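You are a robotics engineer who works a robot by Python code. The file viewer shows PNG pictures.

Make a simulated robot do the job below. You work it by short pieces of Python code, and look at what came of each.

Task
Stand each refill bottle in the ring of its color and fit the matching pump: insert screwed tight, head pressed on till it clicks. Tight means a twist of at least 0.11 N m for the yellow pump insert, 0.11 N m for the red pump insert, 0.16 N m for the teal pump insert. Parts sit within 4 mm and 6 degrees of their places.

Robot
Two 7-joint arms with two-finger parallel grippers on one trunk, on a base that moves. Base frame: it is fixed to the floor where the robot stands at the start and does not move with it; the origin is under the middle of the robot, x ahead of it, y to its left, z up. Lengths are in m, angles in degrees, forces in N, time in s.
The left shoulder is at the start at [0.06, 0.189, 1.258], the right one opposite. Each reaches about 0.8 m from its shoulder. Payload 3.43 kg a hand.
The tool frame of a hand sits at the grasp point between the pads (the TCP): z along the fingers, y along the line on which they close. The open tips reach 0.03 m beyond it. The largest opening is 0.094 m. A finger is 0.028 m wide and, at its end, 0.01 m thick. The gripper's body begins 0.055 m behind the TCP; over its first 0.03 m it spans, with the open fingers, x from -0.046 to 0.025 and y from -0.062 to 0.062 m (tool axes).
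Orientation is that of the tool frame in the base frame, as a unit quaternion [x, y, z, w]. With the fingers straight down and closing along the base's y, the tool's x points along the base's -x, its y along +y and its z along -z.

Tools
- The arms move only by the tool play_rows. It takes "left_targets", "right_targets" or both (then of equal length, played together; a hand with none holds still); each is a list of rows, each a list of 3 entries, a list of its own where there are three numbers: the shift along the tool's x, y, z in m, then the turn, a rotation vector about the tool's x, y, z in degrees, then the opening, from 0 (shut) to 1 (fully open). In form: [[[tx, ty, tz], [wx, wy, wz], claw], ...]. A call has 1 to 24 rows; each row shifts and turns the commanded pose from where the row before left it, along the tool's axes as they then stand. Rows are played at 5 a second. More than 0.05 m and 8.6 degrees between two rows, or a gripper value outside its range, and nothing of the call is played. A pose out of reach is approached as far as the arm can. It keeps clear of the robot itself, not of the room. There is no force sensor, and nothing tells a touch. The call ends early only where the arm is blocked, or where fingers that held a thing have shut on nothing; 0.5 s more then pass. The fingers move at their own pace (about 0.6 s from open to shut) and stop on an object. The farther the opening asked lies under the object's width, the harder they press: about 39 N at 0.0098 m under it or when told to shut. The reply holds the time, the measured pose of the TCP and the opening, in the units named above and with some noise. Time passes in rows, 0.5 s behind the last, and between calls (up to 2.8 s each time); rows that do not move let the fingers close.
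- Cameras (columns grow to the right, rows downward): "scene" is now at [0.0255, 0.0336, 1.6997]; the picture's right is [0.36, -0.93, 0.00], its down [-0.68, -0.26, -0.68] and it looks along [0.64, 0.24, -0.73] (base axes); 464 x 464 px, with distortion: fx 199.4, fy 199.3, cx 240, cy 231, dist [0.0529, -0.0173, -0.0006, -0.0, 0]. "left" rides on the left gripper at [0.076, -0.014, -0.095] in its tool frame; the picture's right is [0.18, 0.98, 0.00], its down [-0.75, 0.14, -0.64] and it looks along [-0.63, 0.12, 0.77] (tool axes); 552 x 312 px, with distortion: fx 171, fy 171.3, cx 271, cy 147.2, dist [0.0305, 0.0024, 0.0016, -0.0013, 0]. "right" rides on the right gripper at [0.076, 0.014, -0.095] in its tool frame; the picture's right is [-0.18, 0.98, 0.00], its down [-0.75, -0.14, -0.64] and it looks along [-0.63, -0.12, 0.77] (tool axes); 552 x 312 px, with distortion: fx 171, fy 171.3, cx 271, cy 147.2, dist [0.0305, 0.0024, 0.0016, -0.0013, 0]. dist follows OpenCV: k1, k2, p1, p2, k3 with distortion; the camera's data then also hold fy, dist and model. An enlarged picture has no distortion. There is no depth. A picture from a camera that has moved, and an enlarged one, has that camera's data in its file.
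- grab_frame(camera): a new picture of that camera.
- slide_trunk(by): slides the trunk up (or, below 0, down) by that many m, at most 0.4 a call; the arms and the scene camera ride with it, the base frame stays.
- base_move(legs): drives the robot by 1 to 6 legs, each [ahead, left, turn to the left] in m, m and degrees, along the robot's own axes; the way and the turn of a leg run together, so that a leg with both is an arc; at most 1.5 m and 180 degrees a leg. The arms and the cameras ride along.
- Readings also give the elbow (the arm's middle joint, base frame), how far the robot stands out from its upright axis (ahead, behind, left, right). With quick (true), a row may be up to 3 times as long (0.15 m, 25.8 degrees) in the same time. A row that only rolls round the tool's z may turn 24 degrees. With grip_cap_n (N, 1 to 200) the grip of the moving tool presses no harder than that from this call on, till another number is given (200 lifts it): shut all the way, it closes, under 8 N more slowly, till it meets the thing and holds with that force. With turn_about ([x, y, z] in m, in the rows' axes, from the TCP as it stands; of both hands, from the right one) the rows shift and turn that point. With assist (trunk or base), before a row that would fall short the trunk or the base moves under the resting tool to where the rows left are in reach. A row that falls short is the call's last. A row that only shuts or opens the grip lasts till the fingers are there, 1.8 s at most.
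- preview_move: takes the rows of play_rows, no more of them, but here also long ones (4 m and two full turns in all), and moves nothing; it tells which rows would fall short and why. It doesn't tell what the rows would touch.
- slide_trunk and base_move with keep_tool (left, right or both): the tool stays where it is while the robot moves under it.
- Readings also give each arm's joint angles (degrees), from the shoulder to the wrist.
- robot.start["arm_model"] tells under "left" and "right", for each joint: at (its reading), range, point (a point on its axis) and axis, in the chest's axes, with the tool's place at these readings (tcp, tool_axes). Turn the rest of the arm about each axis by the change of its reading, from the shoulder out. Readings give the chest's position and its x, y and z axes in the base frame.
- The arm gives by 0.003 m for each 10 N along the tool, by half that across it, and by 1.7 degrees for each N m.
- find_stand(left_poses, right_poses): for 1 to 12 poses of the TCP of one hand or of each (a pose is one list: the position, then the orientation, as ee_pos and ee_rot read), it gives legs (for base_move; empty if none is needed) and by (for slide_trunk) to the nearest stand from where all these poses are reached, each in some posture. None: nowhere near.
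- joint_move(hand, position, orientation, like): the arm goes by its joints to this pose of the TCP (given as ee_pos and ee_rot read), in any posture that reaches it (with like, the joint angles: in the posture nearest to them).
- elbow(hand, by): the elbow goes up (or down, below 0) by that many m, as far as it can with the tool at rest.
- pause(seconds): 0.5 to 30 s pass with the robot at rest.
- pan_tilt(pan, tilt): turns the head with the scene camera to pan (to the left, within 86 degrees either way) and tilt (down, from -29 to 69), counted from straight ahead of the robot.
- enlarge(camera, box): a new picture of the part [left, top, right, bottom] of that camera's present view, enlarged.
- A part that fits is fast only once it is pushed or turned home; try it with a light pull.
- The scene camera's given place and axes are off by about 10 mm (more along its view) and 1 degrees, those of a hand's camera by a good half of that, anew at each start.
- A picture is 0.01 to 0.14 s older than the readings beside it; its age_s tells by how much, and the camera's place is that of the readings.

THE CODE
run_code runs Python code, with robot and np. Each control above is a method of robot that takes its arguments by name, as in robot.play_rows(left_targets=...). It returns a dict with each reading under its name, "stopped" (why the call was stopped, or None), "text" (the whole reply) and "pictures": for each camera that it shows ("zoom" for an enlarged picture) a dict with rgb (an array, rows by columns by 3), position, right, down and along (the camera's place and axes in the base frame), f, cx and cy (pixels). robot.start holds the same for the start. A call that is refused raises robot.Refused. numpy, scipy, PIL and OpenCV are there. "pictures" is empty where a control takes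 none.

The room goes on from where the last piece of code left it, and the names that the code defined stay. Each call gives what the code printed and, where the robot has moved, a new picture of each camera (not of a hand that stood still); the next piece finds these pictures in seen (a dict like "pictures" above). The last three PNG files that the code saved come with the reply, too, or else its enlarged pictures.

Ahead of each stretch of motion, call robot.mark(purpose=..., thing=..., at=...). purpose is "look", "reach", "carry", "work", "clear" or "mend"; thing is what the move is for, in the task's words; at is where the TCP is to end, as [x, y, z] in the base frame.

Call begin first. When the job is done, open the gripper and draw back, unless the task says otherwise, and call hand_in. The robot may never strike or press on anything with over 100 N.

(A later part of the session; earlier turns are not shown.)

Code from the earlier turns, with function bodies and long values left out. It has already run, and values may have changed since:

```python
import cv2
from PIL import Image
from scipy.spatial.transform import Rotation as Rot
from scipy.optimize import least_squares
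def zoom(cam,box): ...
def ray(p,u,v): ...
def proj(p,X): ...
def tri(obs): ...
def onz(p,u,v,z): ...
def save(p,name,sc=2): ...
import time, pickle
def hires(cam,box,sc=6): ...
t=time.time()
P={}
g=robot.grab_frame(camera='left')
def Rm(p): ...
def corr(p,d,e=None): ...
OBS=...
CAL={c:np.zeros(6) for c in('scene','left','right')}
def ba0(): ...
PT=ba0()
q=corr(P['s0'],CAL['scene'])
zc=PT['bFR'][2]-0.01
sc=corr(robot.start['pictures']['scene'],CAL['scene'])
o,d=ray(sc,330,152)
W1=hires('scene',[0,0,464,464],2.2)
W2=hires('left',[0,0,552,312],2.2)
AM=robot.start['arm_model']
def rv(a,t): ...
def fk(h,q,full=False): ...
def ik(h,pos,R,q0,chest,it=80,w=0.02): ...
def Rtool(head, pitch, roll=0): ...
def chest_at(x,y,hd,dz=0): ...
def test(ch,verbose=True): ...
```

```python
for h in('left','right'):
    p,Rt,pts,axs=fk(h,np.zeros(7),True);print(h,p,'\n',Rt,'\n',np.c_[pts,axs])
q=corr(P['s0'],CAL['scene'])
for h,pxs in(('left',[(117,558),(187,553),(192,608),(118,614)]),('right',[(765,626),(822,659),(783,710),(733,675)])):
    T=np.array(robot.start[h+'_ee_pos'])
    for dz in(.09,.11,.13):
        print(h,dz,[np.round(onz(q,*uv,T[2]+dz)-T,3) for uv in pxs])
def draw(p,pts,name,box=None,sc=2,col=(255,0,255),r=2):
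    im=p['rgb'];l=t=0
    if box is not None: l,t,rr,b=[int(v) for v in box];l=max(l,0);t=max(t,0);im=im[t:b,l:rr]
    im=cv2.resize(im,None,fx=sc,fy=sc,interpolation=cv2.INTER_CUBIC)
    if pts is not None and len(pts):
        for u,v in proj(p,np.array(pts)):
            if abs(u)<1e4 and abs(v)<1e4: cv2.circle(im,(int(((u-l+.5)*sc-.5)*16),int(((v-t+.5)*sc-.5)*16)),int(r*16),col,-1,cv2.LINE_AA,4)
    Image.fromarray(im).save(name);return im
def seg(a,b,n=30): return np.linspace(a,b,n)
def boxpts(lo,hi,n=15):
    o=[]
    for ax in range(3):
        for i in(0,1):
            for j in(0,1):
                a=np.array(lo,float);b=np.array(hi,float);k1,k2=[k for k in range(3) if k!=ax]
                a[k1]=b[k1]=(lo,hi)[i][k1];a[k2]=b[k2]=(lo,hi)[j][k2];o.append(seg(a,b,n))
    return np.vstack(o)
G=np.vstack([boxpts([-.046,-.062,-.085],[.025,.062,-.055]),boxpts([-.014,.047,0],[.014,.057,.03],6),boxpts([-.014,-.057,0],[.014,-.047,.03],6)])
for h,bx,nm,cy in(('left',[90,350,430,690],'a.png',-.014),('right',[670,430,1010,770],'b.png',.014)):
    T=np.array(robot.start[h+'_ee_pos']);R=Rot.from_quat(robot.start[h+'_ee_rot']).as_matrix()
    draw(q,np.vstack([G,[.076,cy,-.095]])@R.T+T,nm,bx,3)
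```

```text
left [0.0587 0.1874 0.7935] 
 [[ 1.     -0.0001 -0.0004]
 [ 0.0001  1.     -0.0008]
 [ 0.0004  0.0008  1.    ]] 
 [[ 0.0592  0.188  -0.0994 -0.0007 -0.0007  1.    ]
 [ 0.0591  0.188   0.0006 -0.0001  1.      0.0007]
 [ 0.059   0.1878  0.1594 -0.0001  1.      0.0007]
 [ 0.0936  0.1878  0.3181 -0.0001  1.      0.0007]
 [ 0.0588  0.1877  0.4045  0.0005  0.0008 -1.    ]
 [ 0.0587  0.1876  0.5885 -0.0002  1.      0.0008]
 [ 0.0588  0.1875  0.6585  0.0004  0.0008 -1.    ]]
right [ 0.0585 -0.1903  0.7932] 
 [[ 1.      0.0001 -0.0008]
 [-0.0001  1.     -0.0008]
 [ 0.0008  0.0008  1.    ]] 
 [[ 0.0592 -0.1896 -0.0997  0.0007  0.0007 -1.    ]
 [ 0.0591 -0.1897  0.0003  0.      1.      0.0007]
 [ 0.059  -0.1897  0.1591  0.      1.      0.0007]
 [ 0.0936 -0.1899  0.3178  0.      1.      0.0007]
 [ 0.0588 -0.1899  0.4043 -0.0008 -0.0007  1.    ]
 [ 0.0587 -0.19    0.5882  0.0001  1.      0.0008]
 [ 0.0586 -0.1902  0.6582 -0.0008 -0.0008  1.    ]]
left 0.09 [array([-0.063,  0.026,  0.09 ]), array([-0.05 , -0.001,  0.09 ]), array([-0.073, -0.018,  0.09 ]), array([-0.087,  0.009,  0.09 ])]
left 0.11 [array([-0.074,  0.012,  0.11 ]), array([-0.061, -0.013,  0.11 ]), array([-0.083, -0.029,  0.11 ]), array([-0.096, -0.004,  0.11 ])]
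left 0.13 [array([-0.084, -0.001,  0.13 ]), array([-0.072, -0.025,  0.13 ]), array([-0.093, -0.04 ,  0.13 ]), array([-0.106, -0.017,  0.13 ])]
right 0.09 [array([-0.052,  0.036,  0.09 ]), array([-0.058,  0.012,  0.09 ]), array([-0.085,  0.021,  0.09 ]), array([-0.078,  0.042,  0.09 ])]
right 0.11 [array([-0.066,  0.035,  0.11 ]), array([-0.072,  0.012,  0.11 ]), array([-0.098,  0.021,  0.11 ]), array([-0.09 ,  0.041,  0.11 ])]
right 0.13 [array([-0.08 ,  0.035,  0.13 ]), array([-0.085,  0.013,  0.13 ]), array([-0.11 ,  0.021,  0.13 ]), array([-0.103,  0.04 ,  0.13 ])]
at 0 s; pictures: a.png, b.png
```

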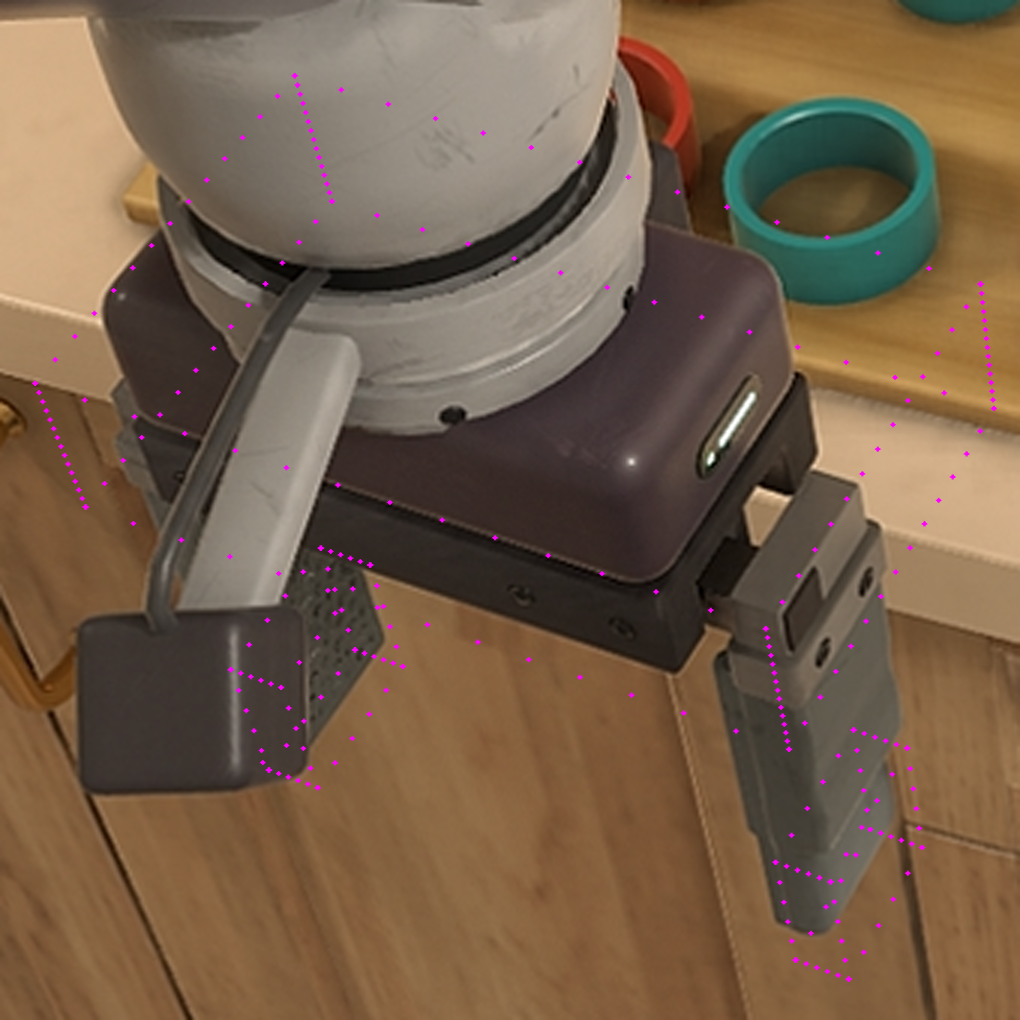

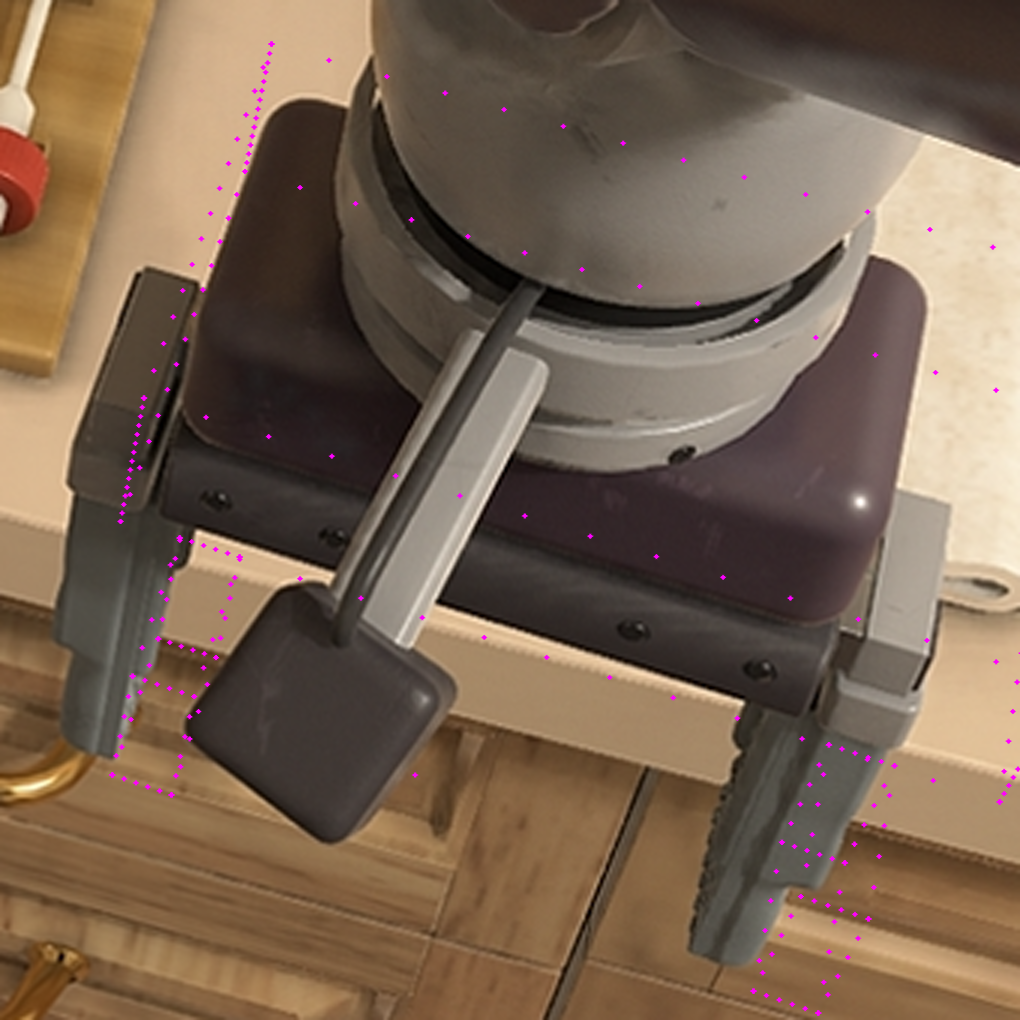

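```python
LIM=np.array(AM['left']['range'])
PH=np.radians(np.arange(40,250,1.5))
def aik(h,pos,R,chest,flip=False,all_=False,s7=0):
    cp,cR=chest;pos=cR.T@(np.array(pos)-cp);R=cR.T@R;sg=1 if h=='left' else -1
    W=pos-0.205*R[:,2]-np.array([.0591,.189*sg,0]);a=np.arctan2(W[1],W[0]);r=np.hypot(W[0],W[1])
    ph=PH;ex=r-(-.0349*np.cos(ph)+.2704*np.sin(ph));ez=W[2]-(.0349*np.sin(ph)+.2704*np.cos(ph))
    L1,L2,b=.1588,np.hypot(.0346,.1587),np.arctan2(.0346,.1587)
    c=(ex**2+ez**2-L1**2-L2**2)/(2*L1*L2);ok=np.abs(c)<=1;t=np.arccos(np.clip(c,-1,1))
    j2=np.arctan2(ex,ez)-np.arctan2(L2*np.sin(t),L1+L2*np.cos(t));j3=t-b;j4=ph-j2-j3
    M=rv([0,0,1],-np.degrees(a))@R
    cs,sn=np.cos(ph)[:,None],np.sin(ph)[:,None]
    r0=cs*M[0]-sn*M[2];r1=np.tile(M[1],(len(ph),1));r2=sn*M[0]+cs*M[2]
    j6=np.arccos(np.clip(r2[:,2],-1,1));j5=np.arctan2(r1[:,2],r0[:,2]);j7=np.arctan2(r2[:,1],-r2[:,0])
    f=(np.abs(j5)>np.pi/2)!=flip;wr=lambda x:(x+np.pi)%(2*np.pi)-np.pi
    j5=np.where(f,wr(j5+np.pi),j5);j7=np.where(f,wr(j7+np.pi),j7);j6=np.where(f,-j6,j6)
    Q=np.degrees(np.c_[np.full(len(ph),a*sg),j2,j3,j4,-sg*j5,j6,-j7])
    mg=np.minimum(Q-LIM[:,0],LIM[:,1]-Q).min(1);mg[~ok]=-99
    if s7: mg[Q[:,6]*s7<0]=-98
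    if all_: return Q,mg
    i=mg.argmax();return Q[i],mg[i]
ch=chest_at(.2,.55,4,.1);q,m=aik('left',[.62,.43,.985],Rtool(4,0),ch);print(q,m,ch[1]@fk('left',q)[0]+ch[0],ch[1]@fk('left',q)[1]-Rtool(4,0))
q,m=aik('right',[.625,.16,.955],Rtool(4,25),ch);print(q,m,ch[1]@fk('right',q)[0]+ch[0])
POS=[('pickT','left',[.725,.44,.995],Rtool(4,10)),('holdT','left',[.62,.43,.995],Rtool(4,10)),
 ('pickR','left',[.715,.525,1.01],Rtool(4,5)),('holdR','left',[.615,.51,1.01],Rtool(4,5)),
 ('pickY','left',[.715,.61,1.04],Rtool(-30,0)),('holdY','left',[.61,.6,1.04],Rtool(-30,0)),
 ('insT','right',[.62,.28,.955],Rtool(4,20)),('insY','right',[.62,.22,.955],Rtool(4,20)),('insR','right',[.625,.16,.955],Rtool(4,20)),
 ('overY','right',[.62,.6,1.28],Rtool(200,110)),('scrY','right',[.62,.6,1.12],Rtool(180,90)),('headY','right',[.62,.6,1.19],Rtool(180,90)),('getHT','right',[.76,.355,.97],Rtool(180,90))]
res=[]
for bx in(.06,.1,.14,.18,.22):
  for by in np.arange(.3,.75,.05):
    for hd in(-30,-20,-10,0,10,20):
      for dz in(-.1,-.05,0,.05,.1,.14):
        ch=chest_at(bx,by,hd,dz);m=[aik(h,p,R,ch)[1] for n,h,p,R in POS];res.append((min(m),bx,by,hd,dz,np.round(m)))
res.sort(key=lambda r:-r[0])
for r in res[:20]:print(np.round(r[:5],2),r[5])
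```

```text
[-66.566   87.1618  54.2236  15.6146  68.2487 -81.0605 158.7209] 13.27910531022195 [0.6203 0.4295 0.9853] [[-0.0005 -0.      0.    ]
 [-0.0008 -0.     -0.    ]
 [-0.     -0.0008  0.0006]]
[  56.5288   92.9362   -1.4575  104.5212  -51.7042  -74.4267 -166.1908] 5.809202777786936 [0.6253 0.1597 0.9553]
[ 3.92  0.18  0.5  10.    0.14] [15. 11.  6.  4.  4.  5.  5. 10.  8. 32. 26. 18. 23.]
[ 3.67  0.22  0.45 20.    0.1 ] [11.  8.  4.  6.  7.  8.  6. 19. 23. 26. 26. 17. 36.]
[ 3.47  0.22  0.5  20.    0.14] [15. 11.  6.  4.  3.  5. 17. 23. 16. 27. 36. 28. 38.]
[ 3.39  0.18  0.5  10.    0.1 ] [15. 11.  7.  3.  5.  5.  7. 12.  9. 26. 21. 12. 23.]
[3.23 0.22 0.5  0.   0.1 ] [11.  8.  3. 12.  3.  6.  6. 13. 11. 25. 21. 12. 24.]
[ 3.2   0.22  0.45 20.    0.05] [13.  5.  3.  7.  6.  8.  6. 19. 24. 16. 20. 10. 34.]
[ 3.02  0.22  0.45 20.    0.14] [11.  6.  3.  4.  6.  8.  6. 19. 20. 32. 30. 23. 38.]
[ 2.97  0.22  0.5  20.    0.  ] [19. 11.  7.  3.  3.  5. 17. 24. 18. 10. 17.  3. 30.]
[ 2.97  0.22  0.5  20.    0.05] [17. 12.  9.  3.  3.  5. 17. 24. 18. 20. 25. 14. 35.]
[ 2.89  0.22  0.5  20.    0.1 ] [15. 11.  7.  3.  4.  5. 17. 24. 17. 26. 32. 21. 37.]
[2.3  0.22 0.5  0.   0.14] [10.  8.  3. 11.  2.  6.  5. 11. 10. 31. 25. 17. 24.]
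[ 2.06  0.18  0.5  20.    0.05] [18. 15. 10.  4.  8.  2. 13. 19. 14. 20. 20.  9. 28.]
[ 2.06  0.18  0.5  20.    0.1 ] [18. 13.  8.  6.  7.  2. 13. 17. 12. 29. 28. 17. 29.]
[ 1.75  0.14  0.5  20.    0.1 ] [21. 15. 10.  8.  9.  2.  8. 10.  6. 26. 21. 12. 20.]
[ 1.68  0.18  0.5  10.    0.05] [16. 13.  9.  2.  4.  5.  8. 14. 10. 17. 16.  5. 21.]
[1.57 0.22 0.5  0.   0.05] [13.  5.  2. 14.  3.  6.  6. 15. 12. 17. 16.  5. 23.]
[ 1.55  0.18  0.45 20.    0.1 ] [13.  9.  5.  2.  9.  4.  3. 14. 16. 24. 21. 12. 29.]
[ 1.55  0.18  0.45 20.    0.14] [13.  8.  5.  2.  8.  3.  3. 14. 14. 30. 26. 18. 29.]
[ 1.49  0.22  0.5  10.    0.14] [13.  9.  5.  5.  1.  5. 11. 17. 14. 33. 30. 23. 32.]
[ 1.31  0.14  0.5  10.    0.1 ] [18. 13.  9.  6.  7.  1.  2.  6.  3. 24. 16.  6. 11.]
at 0 s; pictures: none, as the robot has not moved
```

```python
POS=[('pickT','left',[.725,.44,.995],Rtool(10,10)),('holdT','left',[.62,.43,.995],Rtool(10,10)),
 ('pickR','left',[.715,.525,1.01],Rtool(10,5)),('holdR','left',[.615,.51,1.01],Rtool(4,5)),
 ('pickY','left',[.715,.61,1.04],Rtool(15,0)),('holdY','left',[.61,.6,1.04],Rtool(6,0)),
 ('insT','right',[.62,.28,.955],Rtool(4,20)),('insY','right',[.62,.22,.955],Rtool(4,20)),('insR','right',[.625,.16,.955],Rtool(4,20)),
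 ('overY','right',[.62,.6,1.28],Rtool(200,110)),('scrY','right',[.62,.6,1.12],Rtool(180,90)),('headY','right',[.62,.6,1.19],Rtool(180,90)),('getHT','right',[.76,.355,.97],Rtool(180,90))]
res=[]
for bx in(.1,.14,.18,.22,.25):
  for by in np.arange(.45,.75,.025):
    for hd in(-10,0,5,10,15,20,30):
      for dz in(-.05,0,.05,.1):
        ch=chest_at(bx,by,hd,dz);m=[aik(h,p,R,ch,s7=1 if h=='left' else 0)[1] for n,h,p,R in POS];res.append((min(m),bx,by,hd,dz,np.round(m)))
res.sort(key=lambda r:-r[0])
for r in res[:25]:print(np.round(r[:5],3),r[5])
sc=corr(robot.start['pictures']['left'],CAL['left'])
print('door frame/gate',onz(sc,392,88,0),onz(sc,407,67,0),onz(sc,448,0,0),'shadow',onz(sc,247,2,0))
```

```text
[ 8.171  0.22   0.675 10.     0.   ] [22. 34. 27. 22. 22.  9. 10.  8. 18. 10. 23.  9. 21.]
[7.96  0.22  0.675 5.    0.   ] [28. 32. 25. 21. 20.  8.  9.  8. 18. 13. 21.  8. 18.]
[6.776 0.22  0.675 0.    0.05 ] [20. 25. 23. 19. 18.  7.  9.  8. 18. 20. 28. 16. 18.]
[6.5   0.22  0.675 0.    0.   ] [33. 26. 24. 19. 18.  7.  7.  8. 18. 14. 19.  6. 16.]
[ 6.169  0.18   0.6   20.     0.   ] [30. 28. 23. 16. 20.  6. 16.  8. 10. 14. 20.  6. 21.]
[ 5.906  0.25   0.675 15.     0.   ] [25. 32. 26. 22. 22.  9. 13.  7. 13.  6. 21. 12. 29.]
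[ 5.727  0.25   0.675 10.     0.   ] [30. 21. 26. 20. 19.  8. 14.  7. 17.  6. 25. 11. 26.]
[ 5.505  0.22   0.625 30.     0.   ] [25. 30. 25. 19. 21.  8. 17.  6. 12.  6. 21. 12. 30.]
[ 5.467  0.22   0.625 20.     0.   ] [35. 29. 24. 17. 19.  5. 19.  8. 12.  7. 23.  9. 28.]
[ 5.467  0.18   0.575 30.     0.   ] [29. 27. 23. 15. 19.  5. 20. 12.  8. 12. 21.  8. 26.]
[5.431 0.18  0.65  0.    0.05 ] [24. 29. 22. 17. 18.  6.  5.  8. 17. 22. 21.  9. 11.]
[ 5.379  0.25   0.65  15.     0.   ] [35. 30. 24. 18. 18.  6. 18.  5. 13.  5. 24. 11. 30.]
[ 5.245  0.25   0.65  15.     0.05 ] [25. 29. 22. 17. 17.  5. 18.  7. 13.  8. 28. 21. 34.]
[ 5.184  0.25   0.65  10.     0.   ] [33. 29. 24. 17. 16.  5. 17.  7. 12.  7. 23. 11. 28.]
[ 5.176  0.22   0.65  20.     0.   ] [22. 32. 26. 21. 21.  8. 15.  5. 15.  6. 24. 11. 28.]
[ 5.145  0.22   0.625 20.     0.05 ] [20. 27. 22. 16. 17.  5. 19.  8. 12. 12. 30. 20. 32.]
[ 5.047  0.22   0.65  15.     0.   ] [29. 31. 25. 19. 20.  7. 14.  5. 14.  8. 23.  9. 25.]
[ 5.011  0.22   0.6   30.     0.   ] [34. 28. 23. 15. 19.  5. 21. 10. 10.  5. 24. 11. 32.]
[ 5.011  0.22   0.6   30.     0.05 ] [21. 27. 21. 15. 16.  5. 23. 10. 10.  8. 28. 21. 36.]
[ 5.    0.18  0.65 10.    0.  ] [20. 32. 26. 21. 21.  9.  8.  7. 16. 14. 18.  5. 14.]
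[ 4.81  0.22  0.65 10.    0.05] [19. 29. 22. 18. 18.  6. 13.  5. 15. 15. 30. 18. 26.]
[ 4.688  0.22   0.65  10.     0.   ] [35. 31. 25. 18. 19.  6. 13.  5. 13. 11. 21.  8. 23.]
[4.641 0.22  0.65  5.    0.   ] [33. 29. 24. 17. 17.  5. 12.  5. 13. 14. 20.  6. 20.]
[4.641 0.22  0.65  5.    0.05 ] [28. 28. 21. 17. 17.  5. 12.  5. 14. 17. 29. 17. 23.]
[ 4.448  0.18   0.625 20.     0.   ] [16. 32. 26. 21. 21.  8. 13.  4. 13. 14. 21.  8. 21.]
door frame/gate [0.5594 1.2734 0.    ] [ 0.4078  1.2805 -0.    ] [0.0623 1.2559 0.    ] shadow [0.2567 0.1371 0.    ]
at 0 s; pictures: none, as the robot has not moved
```

```python
def pose_of(r,h): return np.array(r[h+'_ee_pos']),Rot.from_quat(r[h+'_ee_rot']).as_matrix()
def rows_of(p,R,path):
    rows=[]
    for p2,R2,g in path:
        rows.append([[float(v) for v in R.T@(np.array(p2)-p)],[float(v) for v in Rot.from_matrix(R.T@R2).as_rotvec(degrees=True)],float(g)]);p,R=np.array(p2),R2
    return rows
def rel(st,p,R):
    Z=rv([0,0,1],-st[2]);return Z@(np.array(p)-[st[0],st[1],st[3]]),Z@R,1
for st in[(.2,.65,5,0),(.17,.62,8,0),(.2,.65,5,.04)]:
    print('-----',st)
    p,R=pose_of(robot.start,'left')
    path=[rel(st,[.6,.75,1.2],Rtool(8,60,140)),rel(st,[.62,.55,1.17],Rtool(8,30,70)),rel(st,[.62,.43,1.06],Rtool(8,15,0))]+[rel(st,pp,RR) for n,h,pp,RR in POS[:6]]
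    print(robot.preview_move(left_targets=rows_of(p,R,path))['text'])
    p,R=pose_of(robot.start,'right')
    path=[rel(st,[.6,.4,1.2],Rtool(4,65,-130)),rel(st,[.6,.3,1.1],Rtool(4,35,-60)),rel(st,[.58,.28,1.0],Rtool(4,20,0))]+[rel(st,pp,RR) for n,h,pp,RR in POS[6:9]]+[rel(st,[.6,.3,1.15],Rtool(4,45,-70))]+[rel(st,pp,RR) for n,h,pp,RR in POS[9:]]
    print(robot.preview_move(right_targets=rows_of(p,R,path))['text'])
```

```text
----- (0.2, 0.65, 5, 0)
left hand would fall short: row 1, 2, 3, 4, 5, 6, 7, 8, 9 (row 1: the arm would meet the other arm; short by 0.027 m and 6.0 degrees; another posture of the arm reaches the last pose; with assist the robot looks for a place from which the rows are in reach)
right hand would fall short: row 3, 4, 5, 6, 7 (row 3: joint 3, 6 at its end (1 is at the shoulder); short by 0.053 m and 31.0 degrees; another posture of the arm reaches the last pose; with assist the robot looks for a place from which the rows are in reach)
----- (0.17, 0.62, 8, 0)
left hand would fall short: row 1, 2, 3, 4, 5, 6, 7, 8, 9 (row 1: the arm would meet the other arm; short by 0.02 m and 4.0 degrees; another posture of the arm reaches the last pose; with assist the robot looks for a place from which the rows are in reach)
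right hand would fall short: row 3, 4, 5, 6, 7 (row 3: joint 3, 6 at its end (1 is at the shoulder); short by 0.049 m and 28.0 degrees; another posture of the arm reaches the last pose; with assist the robot looks for a place from which the rows are in reach)
----- (0.2, 0.65, 5, 0.04)
left hand would fall short: row 1, 2, 3, 4, 5, 6, 7, 8, 9 (row 1: the arm would meet the other arm; short by 0.036 m and 7.0 degrees; another posture of the arm reaches the last pose; with assist the robot looks for a place from which the rows are in reach)
right hand would fall short: row 3, 4, 5, 6, 7 (row 3: joint 3, 6 at its end (1 is at the shoulder); short by 0.06 m and 35.0 degrees; another posture of the arm reaches the last pose; with assist the robot looks for a place from which the rows are in reach)
at 0 s; pictures: scene
```

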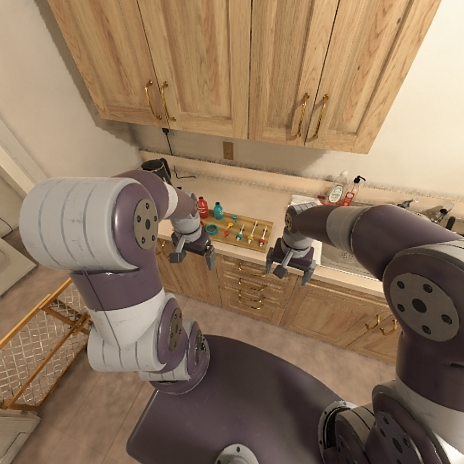

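```python
def show(h,p,R,ch,nm='',s7=0):
    Q,mg=aik(h,p,R,ch,all_=True,s7=s7);ok=np.degrees(PH[mg>0]);i=mg.argmax()
    print('%8s'%nm,np.round(Q[i]),'m %.0f'%mg[i],'phi',(round(ok.min()),round(ok.max())) if len(ok) else None)
st=(.2,.65,5,0);ch=chest_at(*st)
for n,h,pp,RR in POS: show(h,pp,RR,ch,n,1 if h=='left' else 0)
for st in[(.2,.65,5,0),(.17,.62,8,0),(.2,.65,5,.04)]:
    print('-----',st)
    p,R=pose_of(robot.start,'left')
    L=[rel(st,[.58,.85,1.2],Rtool(8,60,150)),rel(st,[.62,.65,1.17],Rtool(8,30,80)),rel(st,[.62,.43,1.06],Rtool(8,15,0))]+[rel(st,pp,RR) for n,h,pp,RR in POS[:6]]
    p2,R2=pose_of(robot.start,'right')
    Rr=[rel(st,[.55,.4,1.2],Rtool(4,75,-160)),rel(st,[.58,.2,1.1],Rtool(4,45,-70)),rel(st,[.6,.16,1.0],Rtool(4,20,0))]+[rel(st,*POS[i][2:]) for i in(8,7,6,6,7,8)]
    print(robot.preview_move(left_targets=rows_of(p,R,L),right_targets=rows_of(p2,R2,Rr))['text'])
```

```text
pickT [-62.  89.  11.  36.  80. -67. 136.] m 34 phi (124, 138)
   holdT [-73.  72.  38.  32.  87. -75. 141.] m 30 phi (132, 150)
   pickR [-58.  61.  57.  27.  70. -70. 147.] m 25 phi (136, 160)
   holdR [-69.  47.  76.  30.  73. -76. 154.] m 18 phi (144, 170)
   pickY [-51.  46.  76.  27.  65. -76. 153.] m 19 phi (140, 170)
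   holdY [-63.  30.  87.  47.  65. -83. 166.] m 6 phi (162, 170)
    insT [  58.   73.    9.  118.  -53.  -82. -163.] m 9 phi (190, 200)
    insY [ 65.  33.  89.  44. -69. -64. 166.] m 6 phi (164, 190)
    insR [ 69.  42.  79.  38. -77. -63. 158.] m 14 phi (150, 172)
   overY [-16.   6.  -7. 121.  -1.  41.  -2.] m 14 phi (114, 120)
    scrY [-16.  28.  -0. 116.   0.  37. -21.] m 18 phi (126, 144)
   headY [-16.  16.   7. 107.   0.  50. -21.] m 5 phi (126, 130)
   getHT [18. 60.  9. 72. -0. 40. 13.] m 16 phi (126, 140)
----- (0.2, 0.65, 5, 0)
left hand would fall short: row 2, 3, 4, 5, 6, 7, 8, 9 (row 2: joint 2, 7 at its end (1 is at the shoulder); short by 0.134 m and 49.0 degrees; another posture of the arm reaches the last pose; with assist the robot looks for a place from which the rows are in reach)
right hand would fall short: row 3, 4, 5, 6, 7, 8, 9 (row 3: joint 6 at its end (1 is at the shoulder); short by 0.053 m and 36.0 degrees; another posture of the arm reaches the last pose; with assist the robot looks for a place from which the rows are in reach)
----- (0.17, 0.62, 8, 0)
left hand would fall short: row 2, 3, 4, 5, 6, 7, 8, 9 (row 2: joint 2, 7 at its end (1 is at the shoulder); short by 0.121 m and 45.0 degrees; another posture of the arm reaches the last pose; with assist the robot looks for a place from which the rows are in reach)
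right hand would fall short: row 3, 4, 5, 6, 7, 8, 9 (row 3: joint 6 at its end (1 is at the shoulder); short by 0.041 m and 28.0 degrees; another posture of the arm reaches the last pose; with assist the robot looks for a place from which the rows are in reach)
----- (0.2, 0.65, 5, 0.04)
left hand would fall short: row 2, 3, 4, 5, 6, 7, 8, 9 (row 2: joint 2, 7 at its end (1 is at the shoulder); short by 0.159 m and 59.0 degrees; another posture of the arm reaches the last pose; with assist the robot looks for a place from which the rows are in reach)
right hand would fall short: row 3, 4, 5, 6, 7, 8, 9 (row 3: joint 6 at its end (1 is at the shoulder); short by 0.053 m and 36.0 degrees; another posture of the arm reaches the last pose; with assist the robot looks for a place from which the rows are in reach)
at 0 s; pictures: scene
```

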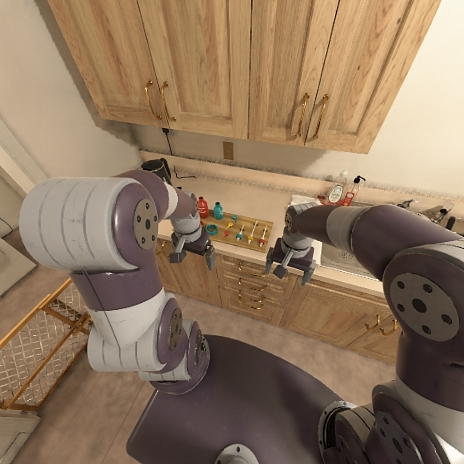

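```python
def RT(head,pitch,roll=0): return Rtool(head,pitch,180+roll)   # camera below / on the robot's side
PL=[('pickT',[.74,.44,1.05],RT(4,90)),('liftY',[.73,.61,1.17],RT(4,90)),('ringY',[.62,.6,1.12],RT(4,90)),('mid',[.57,.52,1.1],RT(-10,45)),
 ('preT',[.555,.425,.99],RT(4,8)),('holdT',[.615,.43,.985],RT(4,8)),('preR',[.55,.5,1.01],RT(4,8)),('holdR',[.61,.51,1.0],RT(4,8)),('preY',[.545,.59,1.04],RT(4,8)),('holdY',[.605,.6,1.04],RT(4,8))]
PR=[('mid',[.58,.25,1.1],RT(4,50)),('preR',[.58,.16,.96],RT(4,0)),('insR',[.62,.16,.95],RT(4,0)),('insT',[.61,.28,.95],RT(4,0)),('mid',[.6,.28,1.1],RT(4,50)),
 ('scrT',[.63,.43,1.05],RT(4,90)),('getHT',[.76,.355,.97],RT(4,90)),('overR',[.62,.51,1.21],RT(4,90)),('overY',[.6,.6,1.285],RT(25,80)),('headY',[.62,.6,1.19],RT(25,90))]
for st in[(.2,.5,4,.1),(.16,.5,4,.1),(.16,.55,4,.12),(.2,.45,15,.1)]:
    print('-----',st);ch=chest_at(*st)
    for n,pp,RR in PL: show('left',pp,RR,ch,n)
    for n,pp,RR in PR: show('right',pp,RR,ch,n)
    p,R=pose_of(robot.start,'left');p2,R2=pose_of(robot.start,'right')
    print(robot.preview_move(left_targets=rows_of(p,R,[rel(st,*a[1:]) for a in PL]),right_targets=rows_of(p2,R2,[rel(st,*a[1:]) for a in PR]))['text'])
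```

```text
----- (0.2, 0.5, 4, 0.1)
   pickT [-31.  79.  -1.  49.  -0.  53.  31.] m 2 phi (126, 127)
   liftY [-14.  46.  10.  76.  -0.  48.  14.] m 7 phi (126, 132)
   ringY [-18.  37.  14. 104.  -0.  25.  18.] m 30 phi (130, 157)
     mid [-43.  21.  53. 110.  27. -49.   3.] m 37 phi (166, 196)
    preT [-73.  70.  60.  47.  74. -81.  -3.] m 34 phi (160, 190)
   holdT [-63.  73.  57.  42.  64. -78.  -7.] m 37 phi (158, 184)
    preR [-68.  63.  63.  66.  67. -86.  11.] m 29 phi (178, 205)
   holdR [-55.  64.  64.  57.  54. -85.   4.] m 30 phi (172, 199)
    preY [-54.  52.  77.  75.  54. -96.  19.] m 18 phi (196, 223)
   holdY [-38.  50.  75.  70.  38. -95.  10.] m 20 phi (188, 214)
     mid [ 27.  13.  59. 117. -23. -48.   5.] m 30 phi (172, 204)
    preR [ 63.  79.  71.  38. -63. -94.   8.] m 21 phi (176, 206)
    insR [ 54.  83.  70.  30. -54. -91.   2.] m 24 phi (174, 200)
    insT [  25.   81.   82.   30.  -25. -102.    5.] m 13 phi (187, 206)
     mid [ 17.  14.  58. 116. -15. -47.   3.] m 31 phi (169, 202)
    scrT [-14.  44.  21.  99.  -0.  16. -14.] m 39 phi (140, 166)
   getHT [-1. 76.  5. 67. -0. 32. -1.] m 23 phi (127, 148)
   overR [-25.  28.  11. 102.  -0.  39. -25.] m 16 phi (126, 140)
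   overY [-38.  22.   6. 100.  -4.  42. -20.] m 13 phi (116, 128)
   headY [-35.  37.  11.  88.  -0.  44. -14.] m 11 phi (126, 136)
left hand would fall short: row 5, 6, 7, 8, 9, 10 (row 5: the arm would meet the robot's body; short by 0.108 m and 29.0 degrees; another posture of the arm reaches the last pose; with assist the robot looks for a place from which the rows are in reach)
right hand would fall short: row 1, 2, 3, 4, 5, 6 (row 1: joint 2 at its end (1 is at the shoulder); short by 0.15 m and 17.0 degrees; another posture of the arm reaches the last pose; with assist the robot looks for a place from which the rows are in reach)
----- (0.16, 0.5, 4, 0.1)
   pickT [-29. 127. -12. -75.  -0. 140.  29.] m -99 phi None
   liftY [-13.  57.   1.  66.  -0.  56.  13.] m -1 phi None
   ringY [-17.  43.  10.  96.  -0.  30.  17.] m 25 phi (126, 150)
     mid [-38.  25.  48. 106.  24. -45.  -0.] m 41 phi (160, 190)
    preT [-66.  71.  58.  45.  67. -79.  -6.] m 36 phi (158, 186)
   holdT [-57.  76.  51.  42.  59. -76. -10.] m 39 phi (156, 180)
    preR [-60.  62.  64.  61.  59. -86.   6.] m 29 phi (174, 200)
   holdR [-48.  66.  61.  54.  48. -83.   1.] m 32 phi (164, 194)
    preY [-45.  52.  73.  74.  44. -96.  13.] m 19 phi (190, 217)
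   holdY [-33.  53.  69.  70.  32. -92.   6.] m 23 phi (181, 206)
     mid [ 23.  16.  55. 111. -22. -42.   1.] m 34 phi (164, 196)
    preR [ 54.  80.  70.  34. -54. -92.   3.] m 23 phi (172, 202)
    insR [ 47.  84.  67.  27. -47. -89.  -1.] m 25 phi (169, 194)
    insT [ 20.  81.  76.  31. -20. -98.   3.] m 17 phi (178, 206)
     mid [ 15.  18.  53. 110. -14. -41.   0.] m 36 phi (163, 193)
    scrT [-12.  51.  13.  94.  -0.  21. -12.] m 34 phi (132, 160)
   getHT [-0. 89. -8. 56. -0. 42. -0.] m 13 phi (126, 138)
   overR [-23.  35.   6.  95.  -0.  44. -23.] m 11 phi (126, 136)
   overY [-35.  31.  -2.  96.  -3.  45. -16.] m 10 phi (116, 126)
   headY [-32.  45.   3.  83.  -0.  48. -11.] m 7 phi (126, 132)
left hand would fall short: row 1, 2, 5, 6, 7, 8, 9, 10 (row 1: joint 6 at its end (1 is at the shoulder); short by 0.036 m and 0.0 degrees; another posture of the arm reaches the last pose; with assist the robot looks for a place from which the rows are in reach)
right hand would fall short: row 1, 2, 3, 4, 5, 6 (row 1: joint 2 at its end (1 is at the shoulder); short by 0.14 m and 16.0 degrees; another posture of the arm reaches the last pose; with assist the robot looks for a place from which the rows are in reach)
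----- (0.16, 0.55, 4, 0.12)
   pickT [-34. 127. -12. -75.  -0. 140.  34.] m -99 phi None
   liftY [-18.  63.  -3.  63.  -0.  56.  18.] m -1 phi None
   ringY [-23.  48.   9.  92.  -0.  30.  23.] m 25 phi (126, 150)
     mid [-46.  31.  46.  99.  34. -42.  -3.] m 48 phi (158, 186)
    preT [-70.  85.  39.  43.  72. -78. -12.] m 37 phi (152, 175)
   holdT [-62.  92.  27.  46.  65. -75. -14.] m 40 phi (150, 169)
    preR [-65.  69.  60.  49.  65. -81.  -2.] m 34 phi (162, 192)
   holdR [-55.  74.  55.  44.  56. -78.  -5.] m 37 phi (158, 186)
    preY [-55.  58.  68.  67.  54. -90.  11.] m 25 phi (182, 208)
   holdY [-43.  60.  64.  63.  42. -87.   5.] m 28 phi (174, 200)
     mid [ 34.  24.  52. 107. -32. -42.   2.] m 40 phi (164, 194)
    preR [ 61.  89.  57.  32. -61. -89.  -2.] m 26 phi (168, 192)
    insR [ 54.  95.  47.  33. -54. -87.  -4.] m 28 phi (164, 186)
    insT [ 34.  88.  70.  25. -34. -93.   2.] m 22 phi (176, 202)
     mid [ 26.  23.  53. 105. -25. -41.   1.] m 41 phi (163, 193)
    scrT [-5. 51. 19. 92. -0. 18. -5.] m 36 phi (136, 163)
   getHT [ 5. 92. -6. 52.  0. 42.  5.] m 13 phi (126, 138)
   overR [-16.  35.   6. 101.  -0.  38. -16.] m 17 phi (126, 142)
   overY [-29.  23.  10.  99.  -2.  39. -10.] m 16 phi (116, 132)
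   headY [-27.  44.   2.  93.  -0.  41.  -6.] m 14 phi (126, 139)
left hand would fall short: row 1, 2, 5, 6, 7, 8, 9, 10 (row 1: joint 6 at its end (1 is at the shoulder); short by 0.064 m and 0.0 degrees; another posture of the arm reaches the last pose; with assist the robot looks for a place from which the rows are in reach)
right hand would fall short: row 6 (row 6: the arm can't take that pose from this posture; short by 0.038 m and 9.0 degrees; another posture of the arm reaches the last pose; with assist the robot looks for a place from which the rows are in reach)
----- (0.2, 0.45, 15, 0.1)
   pickT [-36.  82.   3.  34.  -0.  60.  25.] m -6 phi None
   liftY [-19.  55.   4.  67.  -0.  54.   8.] m 1 phi (126, 126)
   ringY [-22.  42.  11.  98.  -0.  29.  11.] m 26 phi (126, 151)
     mid [-40.  21.  53. 108.  15. -47.   1.] m 39 phi (164, 194)
    preT [-74.  68.  62.  51.  63. -82.   1.] m 33 phi (164, 194)
   holdT [-64.  72.  58.  45.  53. -79.  -4.] m 36 phi (160, 187)
    preR [-64.  61.  68.  64.  53. -90.  10.] m 25 phi (182, 208)
   holdR [-52.  63.  66.  56.  41. -86.   4.] m 29 phi (172, 200)
    preY [ -43.   50.   80.   72.   32. -101.   12.] m 14 phi (196, 218)
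   holdY [-33.  50.  75.  68.  22. -94.   5.] m 20 phi (186, 211)
     mid [ 31.   7.  66. 121. -16. -54.   6.] m 25 phi (181, 214)
    preR [ 78.  79.  75.  42. -68. -96.  15.] m 19 phi (186, 214)
    insR [ 66.  81.  75.  33. -56. -96.   8.] m 19 phi (180, 210)
    insT [  25.   82.   86.   31.  -14. -108.    5.] m 7 phi (194, 205)
     mid [ 19.  10.  63. 120.  -7. -53.   2.] m 27 phi (178, 210)
    scrT [ -9.  41.  25. 102.  -0.  13. -20.] m 42 phi (144, 170)
   getHT [ 6. 69. 14. 72. -0. 26. -5.] m 29 phi (132, 156)
   overR [-21.  27.  10. 105.  -0.  38. -32.] m 17 phi (126, 142)
   overY [-34.  22.   6. 100.  -6.  43. -28.] m 12 phi (116, 128)
   headY [-30.  42.   1.  95.  -0.  42. -20.] m 13 phi (126, 138)
left hand would fall short: row 1, 4, 5, 6, 7, 8, 9, 10 (row 1: joint 6 at its end (1 is at the shoulder); short by 0.009 m and 0.0 degrees; another posture of the arm reaches the last pose; with assist the robot looks for a place from which the rows are in reach)
right hand would fall short: row 1, 2, 3, 4, 5, 6 (row 1: joint 2, 5, 7 at its end (1 is at the shoulder); short by 0.111 m and 12.0 degrees; another posture of the arm reaches the last pose; with assist the robot looks for a place from which the rows are in reach)
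at 0 s; pictures: scene
```

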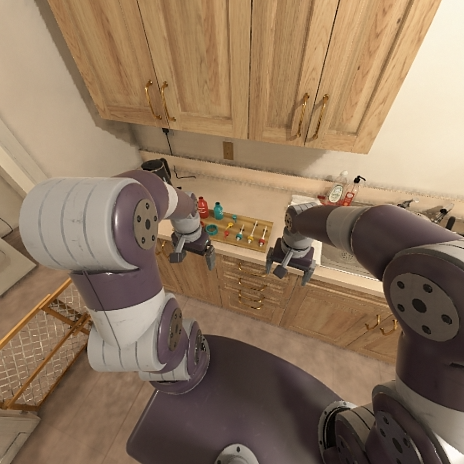

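```python
def sh_of(h,st): 
    c,Rc=chest_at(*st);return c+Rc@np.array([.059,.189*(1 if h=='left' else -1),0])
def az(h,p,st):
    d=np.array(p)-sh_of(h,st);return np.degrees(np.arctan2(d[1],d[0]))
def inpl(h,p,pitch,st,face=None):
    a=az(h,p,st);return np.array(p,float),RT(a,pitch,0 if face is None else a-face)
for st in[(.17,.53,4,.13),(.19,.53,4,.13),(.15,.53,4,.13),(.17,.53,4,.08)]:
    print('-----',st);ch=chest_at(*st)
    PL=[('a',*inpl('left',[.56,.6,1.15],60,st)),('preT',[.56,.465,1.0],RT(-26,15)),('holdT',[.62,.435,.985],RT(-26,15)),('preT',[.56,.465,1.0],RT(-26,15)),('preR',[.555,.545,1.02],RT(-26,15)),('holdR',[.615,.515,1.0],RT(-26,15)),('preY',[.545,.635,1.05],RT(-26,15)),('holdY',[.61,.605,1.03],RT(-26,15))]
    PR=[('pickT',*inpl('right',[.74,.44,1.05],75,st)),('ringT',*inpl('right',[.63,.43,1.05],75,st)),('mid',*inpl('right',[.6,.25,1.08],45,st)),('preT',[.56,.275,.96],RT(4,0)),('insT',[.61,.28,.95],RT(4,0)),('preR',[.565,.155,.96],RT(4,0)),('insR',[.62,.16,.95],RT(4,0)),('mid',*inpl('right',[.61,.2,1.08],40,st)),
      ('overR',*inpl('right',[.62,.51,1.21],90,st)),('overY',*inpl('right',[.6,.6,1.285],80,st)),('headY',*inpl('right',[.62,.6,1.19],90,st)),('pickY',*inpl('right',[.73,.61,1.13],70,st)),('getHT',*inpl('right',[.76,.355,.97],90,st))]
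    if st==(.17,.53,4,.13):
        for n,pp,RR in PL: show('left',pp,RR,ch,n)
        for n,pp,RR in PR: show('right',pp,RR,ch,n)
    PL=PL+[PL[-1]]*(len(PR)-len(PL))
    p,R=pose_of(robot.start,'left');p2,R2=pose_of(robot.start,'right')
    print(robot.preview_move(left_targets=rows_of(p,R,[rel(st,*a[1:]) for a in PL]),right_targets=rows_of(p2,R2,[rel(st,*a[1:]) for a in PR]))['text'])
```

```text
----- (0.17, 0.53, 4, 0.13)
       a [-24.  16.  43. 114.   0. -24.  -0.] m 33 phi (154, 182)
    preT [-50.  67.  60.  62.  19. -84.   3.] m 31 phi (175, 202)
   holdT [-46.  74.  53.  51.  16. -73.  -1.] m 42 phi (162, 188)
    preT [-50.  67.  60.  62.  19. -84.   3.] m 31 phi (175, 202)
    preR [-33.  58.  72.  67.   3. -92.   1.] m 23 phi (188, 214)
   holdR [-33.  67.  61.  59.   3. -82.   0.] m 33 phi (172, 199)
    preY [ -4.  50.  77.  76. -25. -96. -10.] m 18 phi (196, 223)
   holdY [-12.  58.  67.  68. -17. -87.  -4.] m 28 phi (181, 208)
   pickT [-7. 59. 19. 75. -0. 13. -0.] m 42 phi (128, 154)
   ringT [-8. 40. 38. 93.  0. -6.  0.] m 54 phi (150, 176)
     mid [ 19.  32.  54. 105.  -0. -56.   0.] m 41 phi (175, 204)
    preT [ 41.  88.  79.  25. -41. -99.   8.] m 16 phi (184, 212)
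    insT [ 30.  91.  71.  23. -30. -95.   3.] m 20 phi (178, 205)
    preR [ 64.  91.  60.  30. -64. -90.   1.] m 25 phi (170, 196)
    insR [ 53.  96.  51.  29. -53. -88.  -3.] m 27 phi (168, 188)
     mid [ 26.  38.  50. 104.  -0. -61.   0.] m 43 phi (174, 202)
   overR [-20.  34.   9. 101.  -0.  36.  -0.] m 19 phi (126, 144)
   overY [-31.  24.   9.  99.  -0.  37.  -0.] m 18 phi (116, 133)
   headY [-30.  41.  11.  86.  -0.  41.  -0.] m 14 phi (126, 139)
   pickY [-24.  52.  17.  71.  -0.  20.  -0.] m 35 phi (118, 142)
   getHT [ 3. 90. -3. 53.  0. 39.  0.] m 16 phi (126, 140)
left hand would fall short: row 1, 2, 3, 4, 5, 6, 7, 8, 9, 10, 11, 12, 13 (row 1: joint 2, 5 at its end (1 is at the shoulder); short by 0.007 m and 1.0 degrees; another posture of the arm reaches the last pose; with assist the robot looks for a place from which the rows are in reach)
right hand would fall short: row 9, 10, 11, 12, 13 (row 9: the arm can't take that pose from this posture; short by 0.101 m and 20.0 degrees; another posture of the arm reaches the last pose; with assist the robot looks for a place from which the rows are in reach)
----- (0.19, 0.53, 4, 0.13)
left hand would fall short: row 1, 2, 3, 4, 5, 6, 7, 8, 9, 10, 11, 12, 13 (row 1: joint 2, 5 at its end (1 is at the shoulder); short by 0.021 m and 3.0 degrees; another posture of the arm reaches the last pose; with assist the robot looks for a place from which the rows are in reach)
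right hand would fall short: row 9, 10, 11, 12, 13 (row 9: the arm can't take that pose from this posture; short by 0.091 m and 18.0 degrees; another posture of the arm reaches the last pose; with assist the robot looks for a place from which the rows are in reach)
----- (0.15, 0.53, 4, 0.13)
left hand would fall short: row 2 (row 2: joint 2, 3 at its end (1 is at the shoulder); short by 0.198 m and 45.0 degrees; another posture of the arm reaches the last pose; with assist the robot looks for a place from which the rows are in reach)
right hand would fall short: row 9, 10, 11, 12, 13 (row 9: the arm can't take that pose from this posture; short by 0.111 m and 21.0 degrees; another posture of the arm reaches the last pose; with assist the robot looks for a place from which the rows are in reach)
----- (0.17, 0.53, 4, 0.08)
left hand would fall short: row 1 (row 1: joint 2 at its end (1 is at the shoulder); short by 0.006 m and 1.0 degrees; another posture of the arm reaches the last pose; with assist the robot looks for a place from which the rows are in reach)
right hand would fall short: row 9, 10, 11, 12, 13 (row 9: joint 5 at its end (1 is at the shoulder); short by 0.082 m and 16.0 degrees; another posture of the arm reaches the last pose; with assist the robot looks for a place from which the rows are in reach)
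at 0 s; pictures: scene
```

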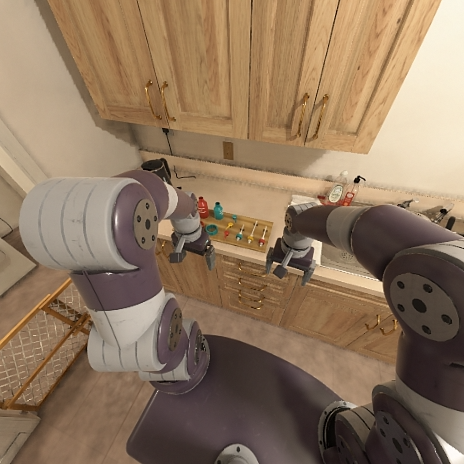

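```python
from scipy.interpolate import PchipInterpolator
B0=RT(0,0)
def to_par(h,p,R,st):
    M=rv([0,0,1],-az(h,p,st))@R@B0.T
    return np.r_[p,Rot.from_matrix(M).as_euler('YZX',degrees=True)]
def from_par(h,x,st):
    return np.array(x[:3]),rv([0,0,1],az(h,x[:3],st))@Rot.from_euler('YZX',x[3:6],degrees=True).as_matrix()@B0
def dense(h,wps,st,v=.04,w=7.,slow=None):
    X=np.array([np.r_[to_par(h,p,R,st),g] for p,R,g in wps]);X[:,5]=np.unwrap(X[:,5],period=360)
    d=np.hypot(np.linalg.norm(np.diff(X[:,:3],axis=0),axis=1)/v,np.linalg.norm(np.diff(X[:,3:6],axis=0),axis=1)/w)+1e-3
    if slow is not None: d=d*np.array(slow)
    s=np.r_[0,np.cumsum(d)];return PchipInterpolator(s,X),s[-1]
def ease(n,ramp=2.5):
    k=np.arange(n)+.5;vel=np.minimum(1,np.minimum(k,n-k)/ramp);return np.cumsum(vel)/vel.sum()
def plan(h,wps,st,n=None,v=.04,w=7.,slow=None):
    f,L=dense(h,wps,st,v,w,slow);N=n or max(2,int(np.ceil(L+min(2.5,L+.5))))
    while True:
        path=[(*from_par(h,x,st),float(np.clip(x[6],0,1))) for x in f(ease(N)*L)]
        rr=rows_of(wps[0][0],wps[0][1],path)
        if max(np.linalg.norm(r[0]) for r in rr)<.049 and max(np.linalg.norm(r[1]) for r in rr)<8.5: return path
        N+=1
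for st in[(.17,.53,4,.13),(.17,.53,4,.1),(.19,.52,4,.1)]:
    print('-----',st)
    Z=rv([0,0,1],st[2]);o=np.array([st[0],st[1],st[3]])
    p,R=pose_of(robot.start,'left');p2,R2=pose_of(robot.start,'right')
    L=plan('left',[(Z@p+o,Z@R,1),(*inpl('left',[.53,.68,1.17],80,st),1),(*inpl('left',[.54,.53,1.04],35,st),1),([.56,.465,1.0],RT(-26,15),1)],st,n=16)
    L+=[([.62,.435,.985],RT(-26,15),1),([.56,.465,1.0],RT(-26,15),1),([.555,.545,1.02],RT(-26,15),1),([.615,.515,1.0],RT(-26,15),1),([.545,.635,1.05],RT(-26,15),1),([.61,.605,1.03],RT(-26,15),1)]
    f,Ln=dense('right',[(Z@p2+o,Z@R2,1),(*inpl('right',[.63,.43,1.07],80,st),1),(*inpl('right',[.6,.2,1.05],40,st),1),([.565,.155,.96],RT(4,0),1),([.62,.16,.95],RT(4,0),1),(*inpl('right',[.61,.2,1.08],40,st),1),(*inpl('right',[.62,.51,1.21],90,st),1),(*inpl('right',[.6,.6,1.285],85,st),1)],st)
    Rr=[(*from_par('right',x,st),1) for x in f(np.linspace(0,Ln,25)[1:])]
    print(len(L));L=L+[L[-1]]*(24-len(L))
    print(robot.preview_move(left_targets=rows_of(p,R,[rel(st,*a[:2]) for a in L]),right_targets=rows_of(p2,R2,[rel(st,*a[:2]) for a in Rr]))['text'])
```

```text
----- (0.17, 0.53, 4, 0.13)
25
Traceback (most recent call last):
  File "code13", line 32, in <module>
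    print(robot.preview_move(left_targets=rows_of(p,R,[rel(st,*a[:2]) for a in L]),right_targets=rows_of(p2,R2,[rel(st,*a[:2]) for a in Rr]))['text'])
          ~~~~~~~~~~~~~~~~~~^^^^^^^^^^^^^^^^^^^^^^^^^^^^^^^^^^^^^^^^^^^^^^^^^^^^^^^^^^^^^^^^^^^^^^^^^^^^^^^^^^^^^^^^^^^^^^^^^^^^^^^^^^^^^^^^^
Refused: the rows must be a list of 1 to 24 entries
at 0 s; pictures: none, as the robot has not moved
```

```python
for st in[(.17,.53,4,.13),(.17,.53,4,.1),(.19,.52,4,.1)]:
    print('-----',st)
    Z=rv([0,0,1],st[2]);o=np.array([st[0],st[1],st[3]])
    p,R=pose_of(robot.start,'left');p2,R2=pose_of(robot.start,'right')
    L=plan('left',[(Z@p+o,Z@R,1),(*inpl('left',[.53,.68,1.17],80,st),1),(*inpl('left',[.54,.53,1.04],35,st),1),([.56,.465,1.0],RT(-26,15),1)],st)[::-2][::-1]
    L+=[([.62,.435,.985],RT(-26,15),1),([.56,.465,1.0],RT(-26,15),1),([.555,.545,1.02],RT(-26,15),1),([.615,.515,1.0],RT(-26,15),1),([.545,.635,1.05],RT(-26,15),1),([.61,.605,1.03],RT(-26,15),1)]
    f,Ln=dense('right',[(Z@p2+o,Z@R2,1),(*inpl('right',[.63,.43,1.07],80,st),1),(*inpl('right',[.6,.2,1.05],40,st),1),([.565,.155,.96],RT(4,0),1),([.62,.16,.95],RT(4,0),1),(*inpl('right',[.61,.2,1.08],40,st),1),(*inpl('right',[.62,.51,1.21],90,st),1),(*inpl('right',[.6,.6,1.285],85,st),1)],st)
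    Rr=[(*from_par('right',x,st),1) for x in f(np.linspace(0,Ln,25)[1:])]
    print(len(L));L=L+[L[-1]]*(24-len(L))
    print(robot.preview_move(left_targets=rows_of(p,R,[rel(st,*a[:2]) for a in L]),right_targets=rows_of(p2,R2,[rel(st,*a[:2]) for a in Rr]))['text'])
```

```text
----- (0.17, 0.53, 4, 0.13)
17
every row is in reach
----- (0.17, 0.53, 4, 0.1)
17
every row is in reach
----- (0.19, 0.52, 4, 0.1)
17
every row is in reach
at 0 s; pictures: scene
```

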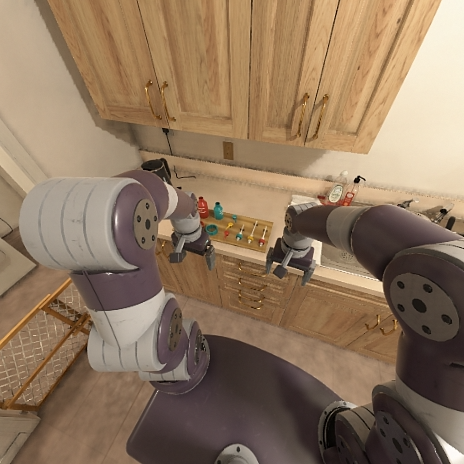

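```python
def brief(r):
    print('t',r['time_s'],'stopped:',r['stopped'],'| base',r['robot x, y, heading'],'chest',r['chest position'])
    for h in('left','right'): print(' ',h,r[h+'_ee_pos'],r[h+'_ee_rot'],'gap',r[h+'_finger_gap'],r[h+'_joint angles'])
robot.mark(purpose='reach',thing='teal refill bottle',at=[0.53,0.555,1.315])
r=robot.base_move(legs=[[0.198,0.513,4]]);brief(r)
r=robot.slide_trunk(by=0.1);brief(r)
r=robot.pan_tilt(pan=-14,tilt=56);print(r['text'])
LAST=r
```

```text
t 3.6 stopped: None | base [0.1767, 0.5222, 4.3] chest [0.1809, 0.5199, 1.2591]
  left [0.4599, 0.8238, 1.2063] [-0.036, 0.999, -0.001, -0.001] gap 0.0939 [21.5, -5.5, 11.7, 126.6, 0.0, 47.2, -21.5]
  right [0.5278, 0.5537, 1.2142] [-0.036, 0.999, -0.001, -0.001] gap 0.0943 [-34.4, 9.6, 10.0, 106.9, 0.0, 53.6, 34.4]
t 5.4 stopped: None | base [0.1767, 0.5222, 4.3] chest [0.1816, 0.5194, 1.3577]
  left [0.4592, 0.8237, 1.3062] [-0.036, 0.999, -0.001, -0.001] gap 0.0939 [21.5, -5.4, 11.4, 126.8, 0.0, 47.2, -21.6]
  right [0.5285, 0.5545, 1.3135] [-0.036, 0.999, -0.001, -0.001] gap 0.0943 [-34.4, 9.7, 10.0, 106.8, 0.0, 53.6, 34.4]
time_s: 6.8
left_ee_pos: [0.459, 0.8234, 1.3067]
left_ee_rot: [-0.036, 0.999, -0.001, -0.001]
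left_finger_gap: 0.0939
left_joint angles: [21.5, -5.4, 11.4, 126.7, 0.0, 47.3, -21.5]
left_elbow: [0.2577, 0.7281, 1.669]
right_ee_pos: [0.5282, 0.5543, 1.314]
right_ee_rot: [-0.036, 0.999, -0.001, -0.001]
right_finger_gap: 0.0943
right_joint angles: [-34.4, 9.7, 9.9, 106.8, 0.0, 53.7, 34.4]
right_elbow: [0.3411, 0.4046, 1.655]
trunk travel left (down, up): [-0.93, 0.06]
robot x, y, heading: [0.1767, 0.5222, 4.3]
stands out: [0.404, 0.258, 0.346, 0.279]
chest position: [0.1813, 0.5191, 1.3577]
chest axes: [[0.9975, 0.0709, -0.0007], [-0.0709, 0.9975, -0.0007], [0.0007, 0.0008, 1.0]]
head pan, tilt: [-14.0, 56.0]
at 7 s; pictures: scene, right, left
```

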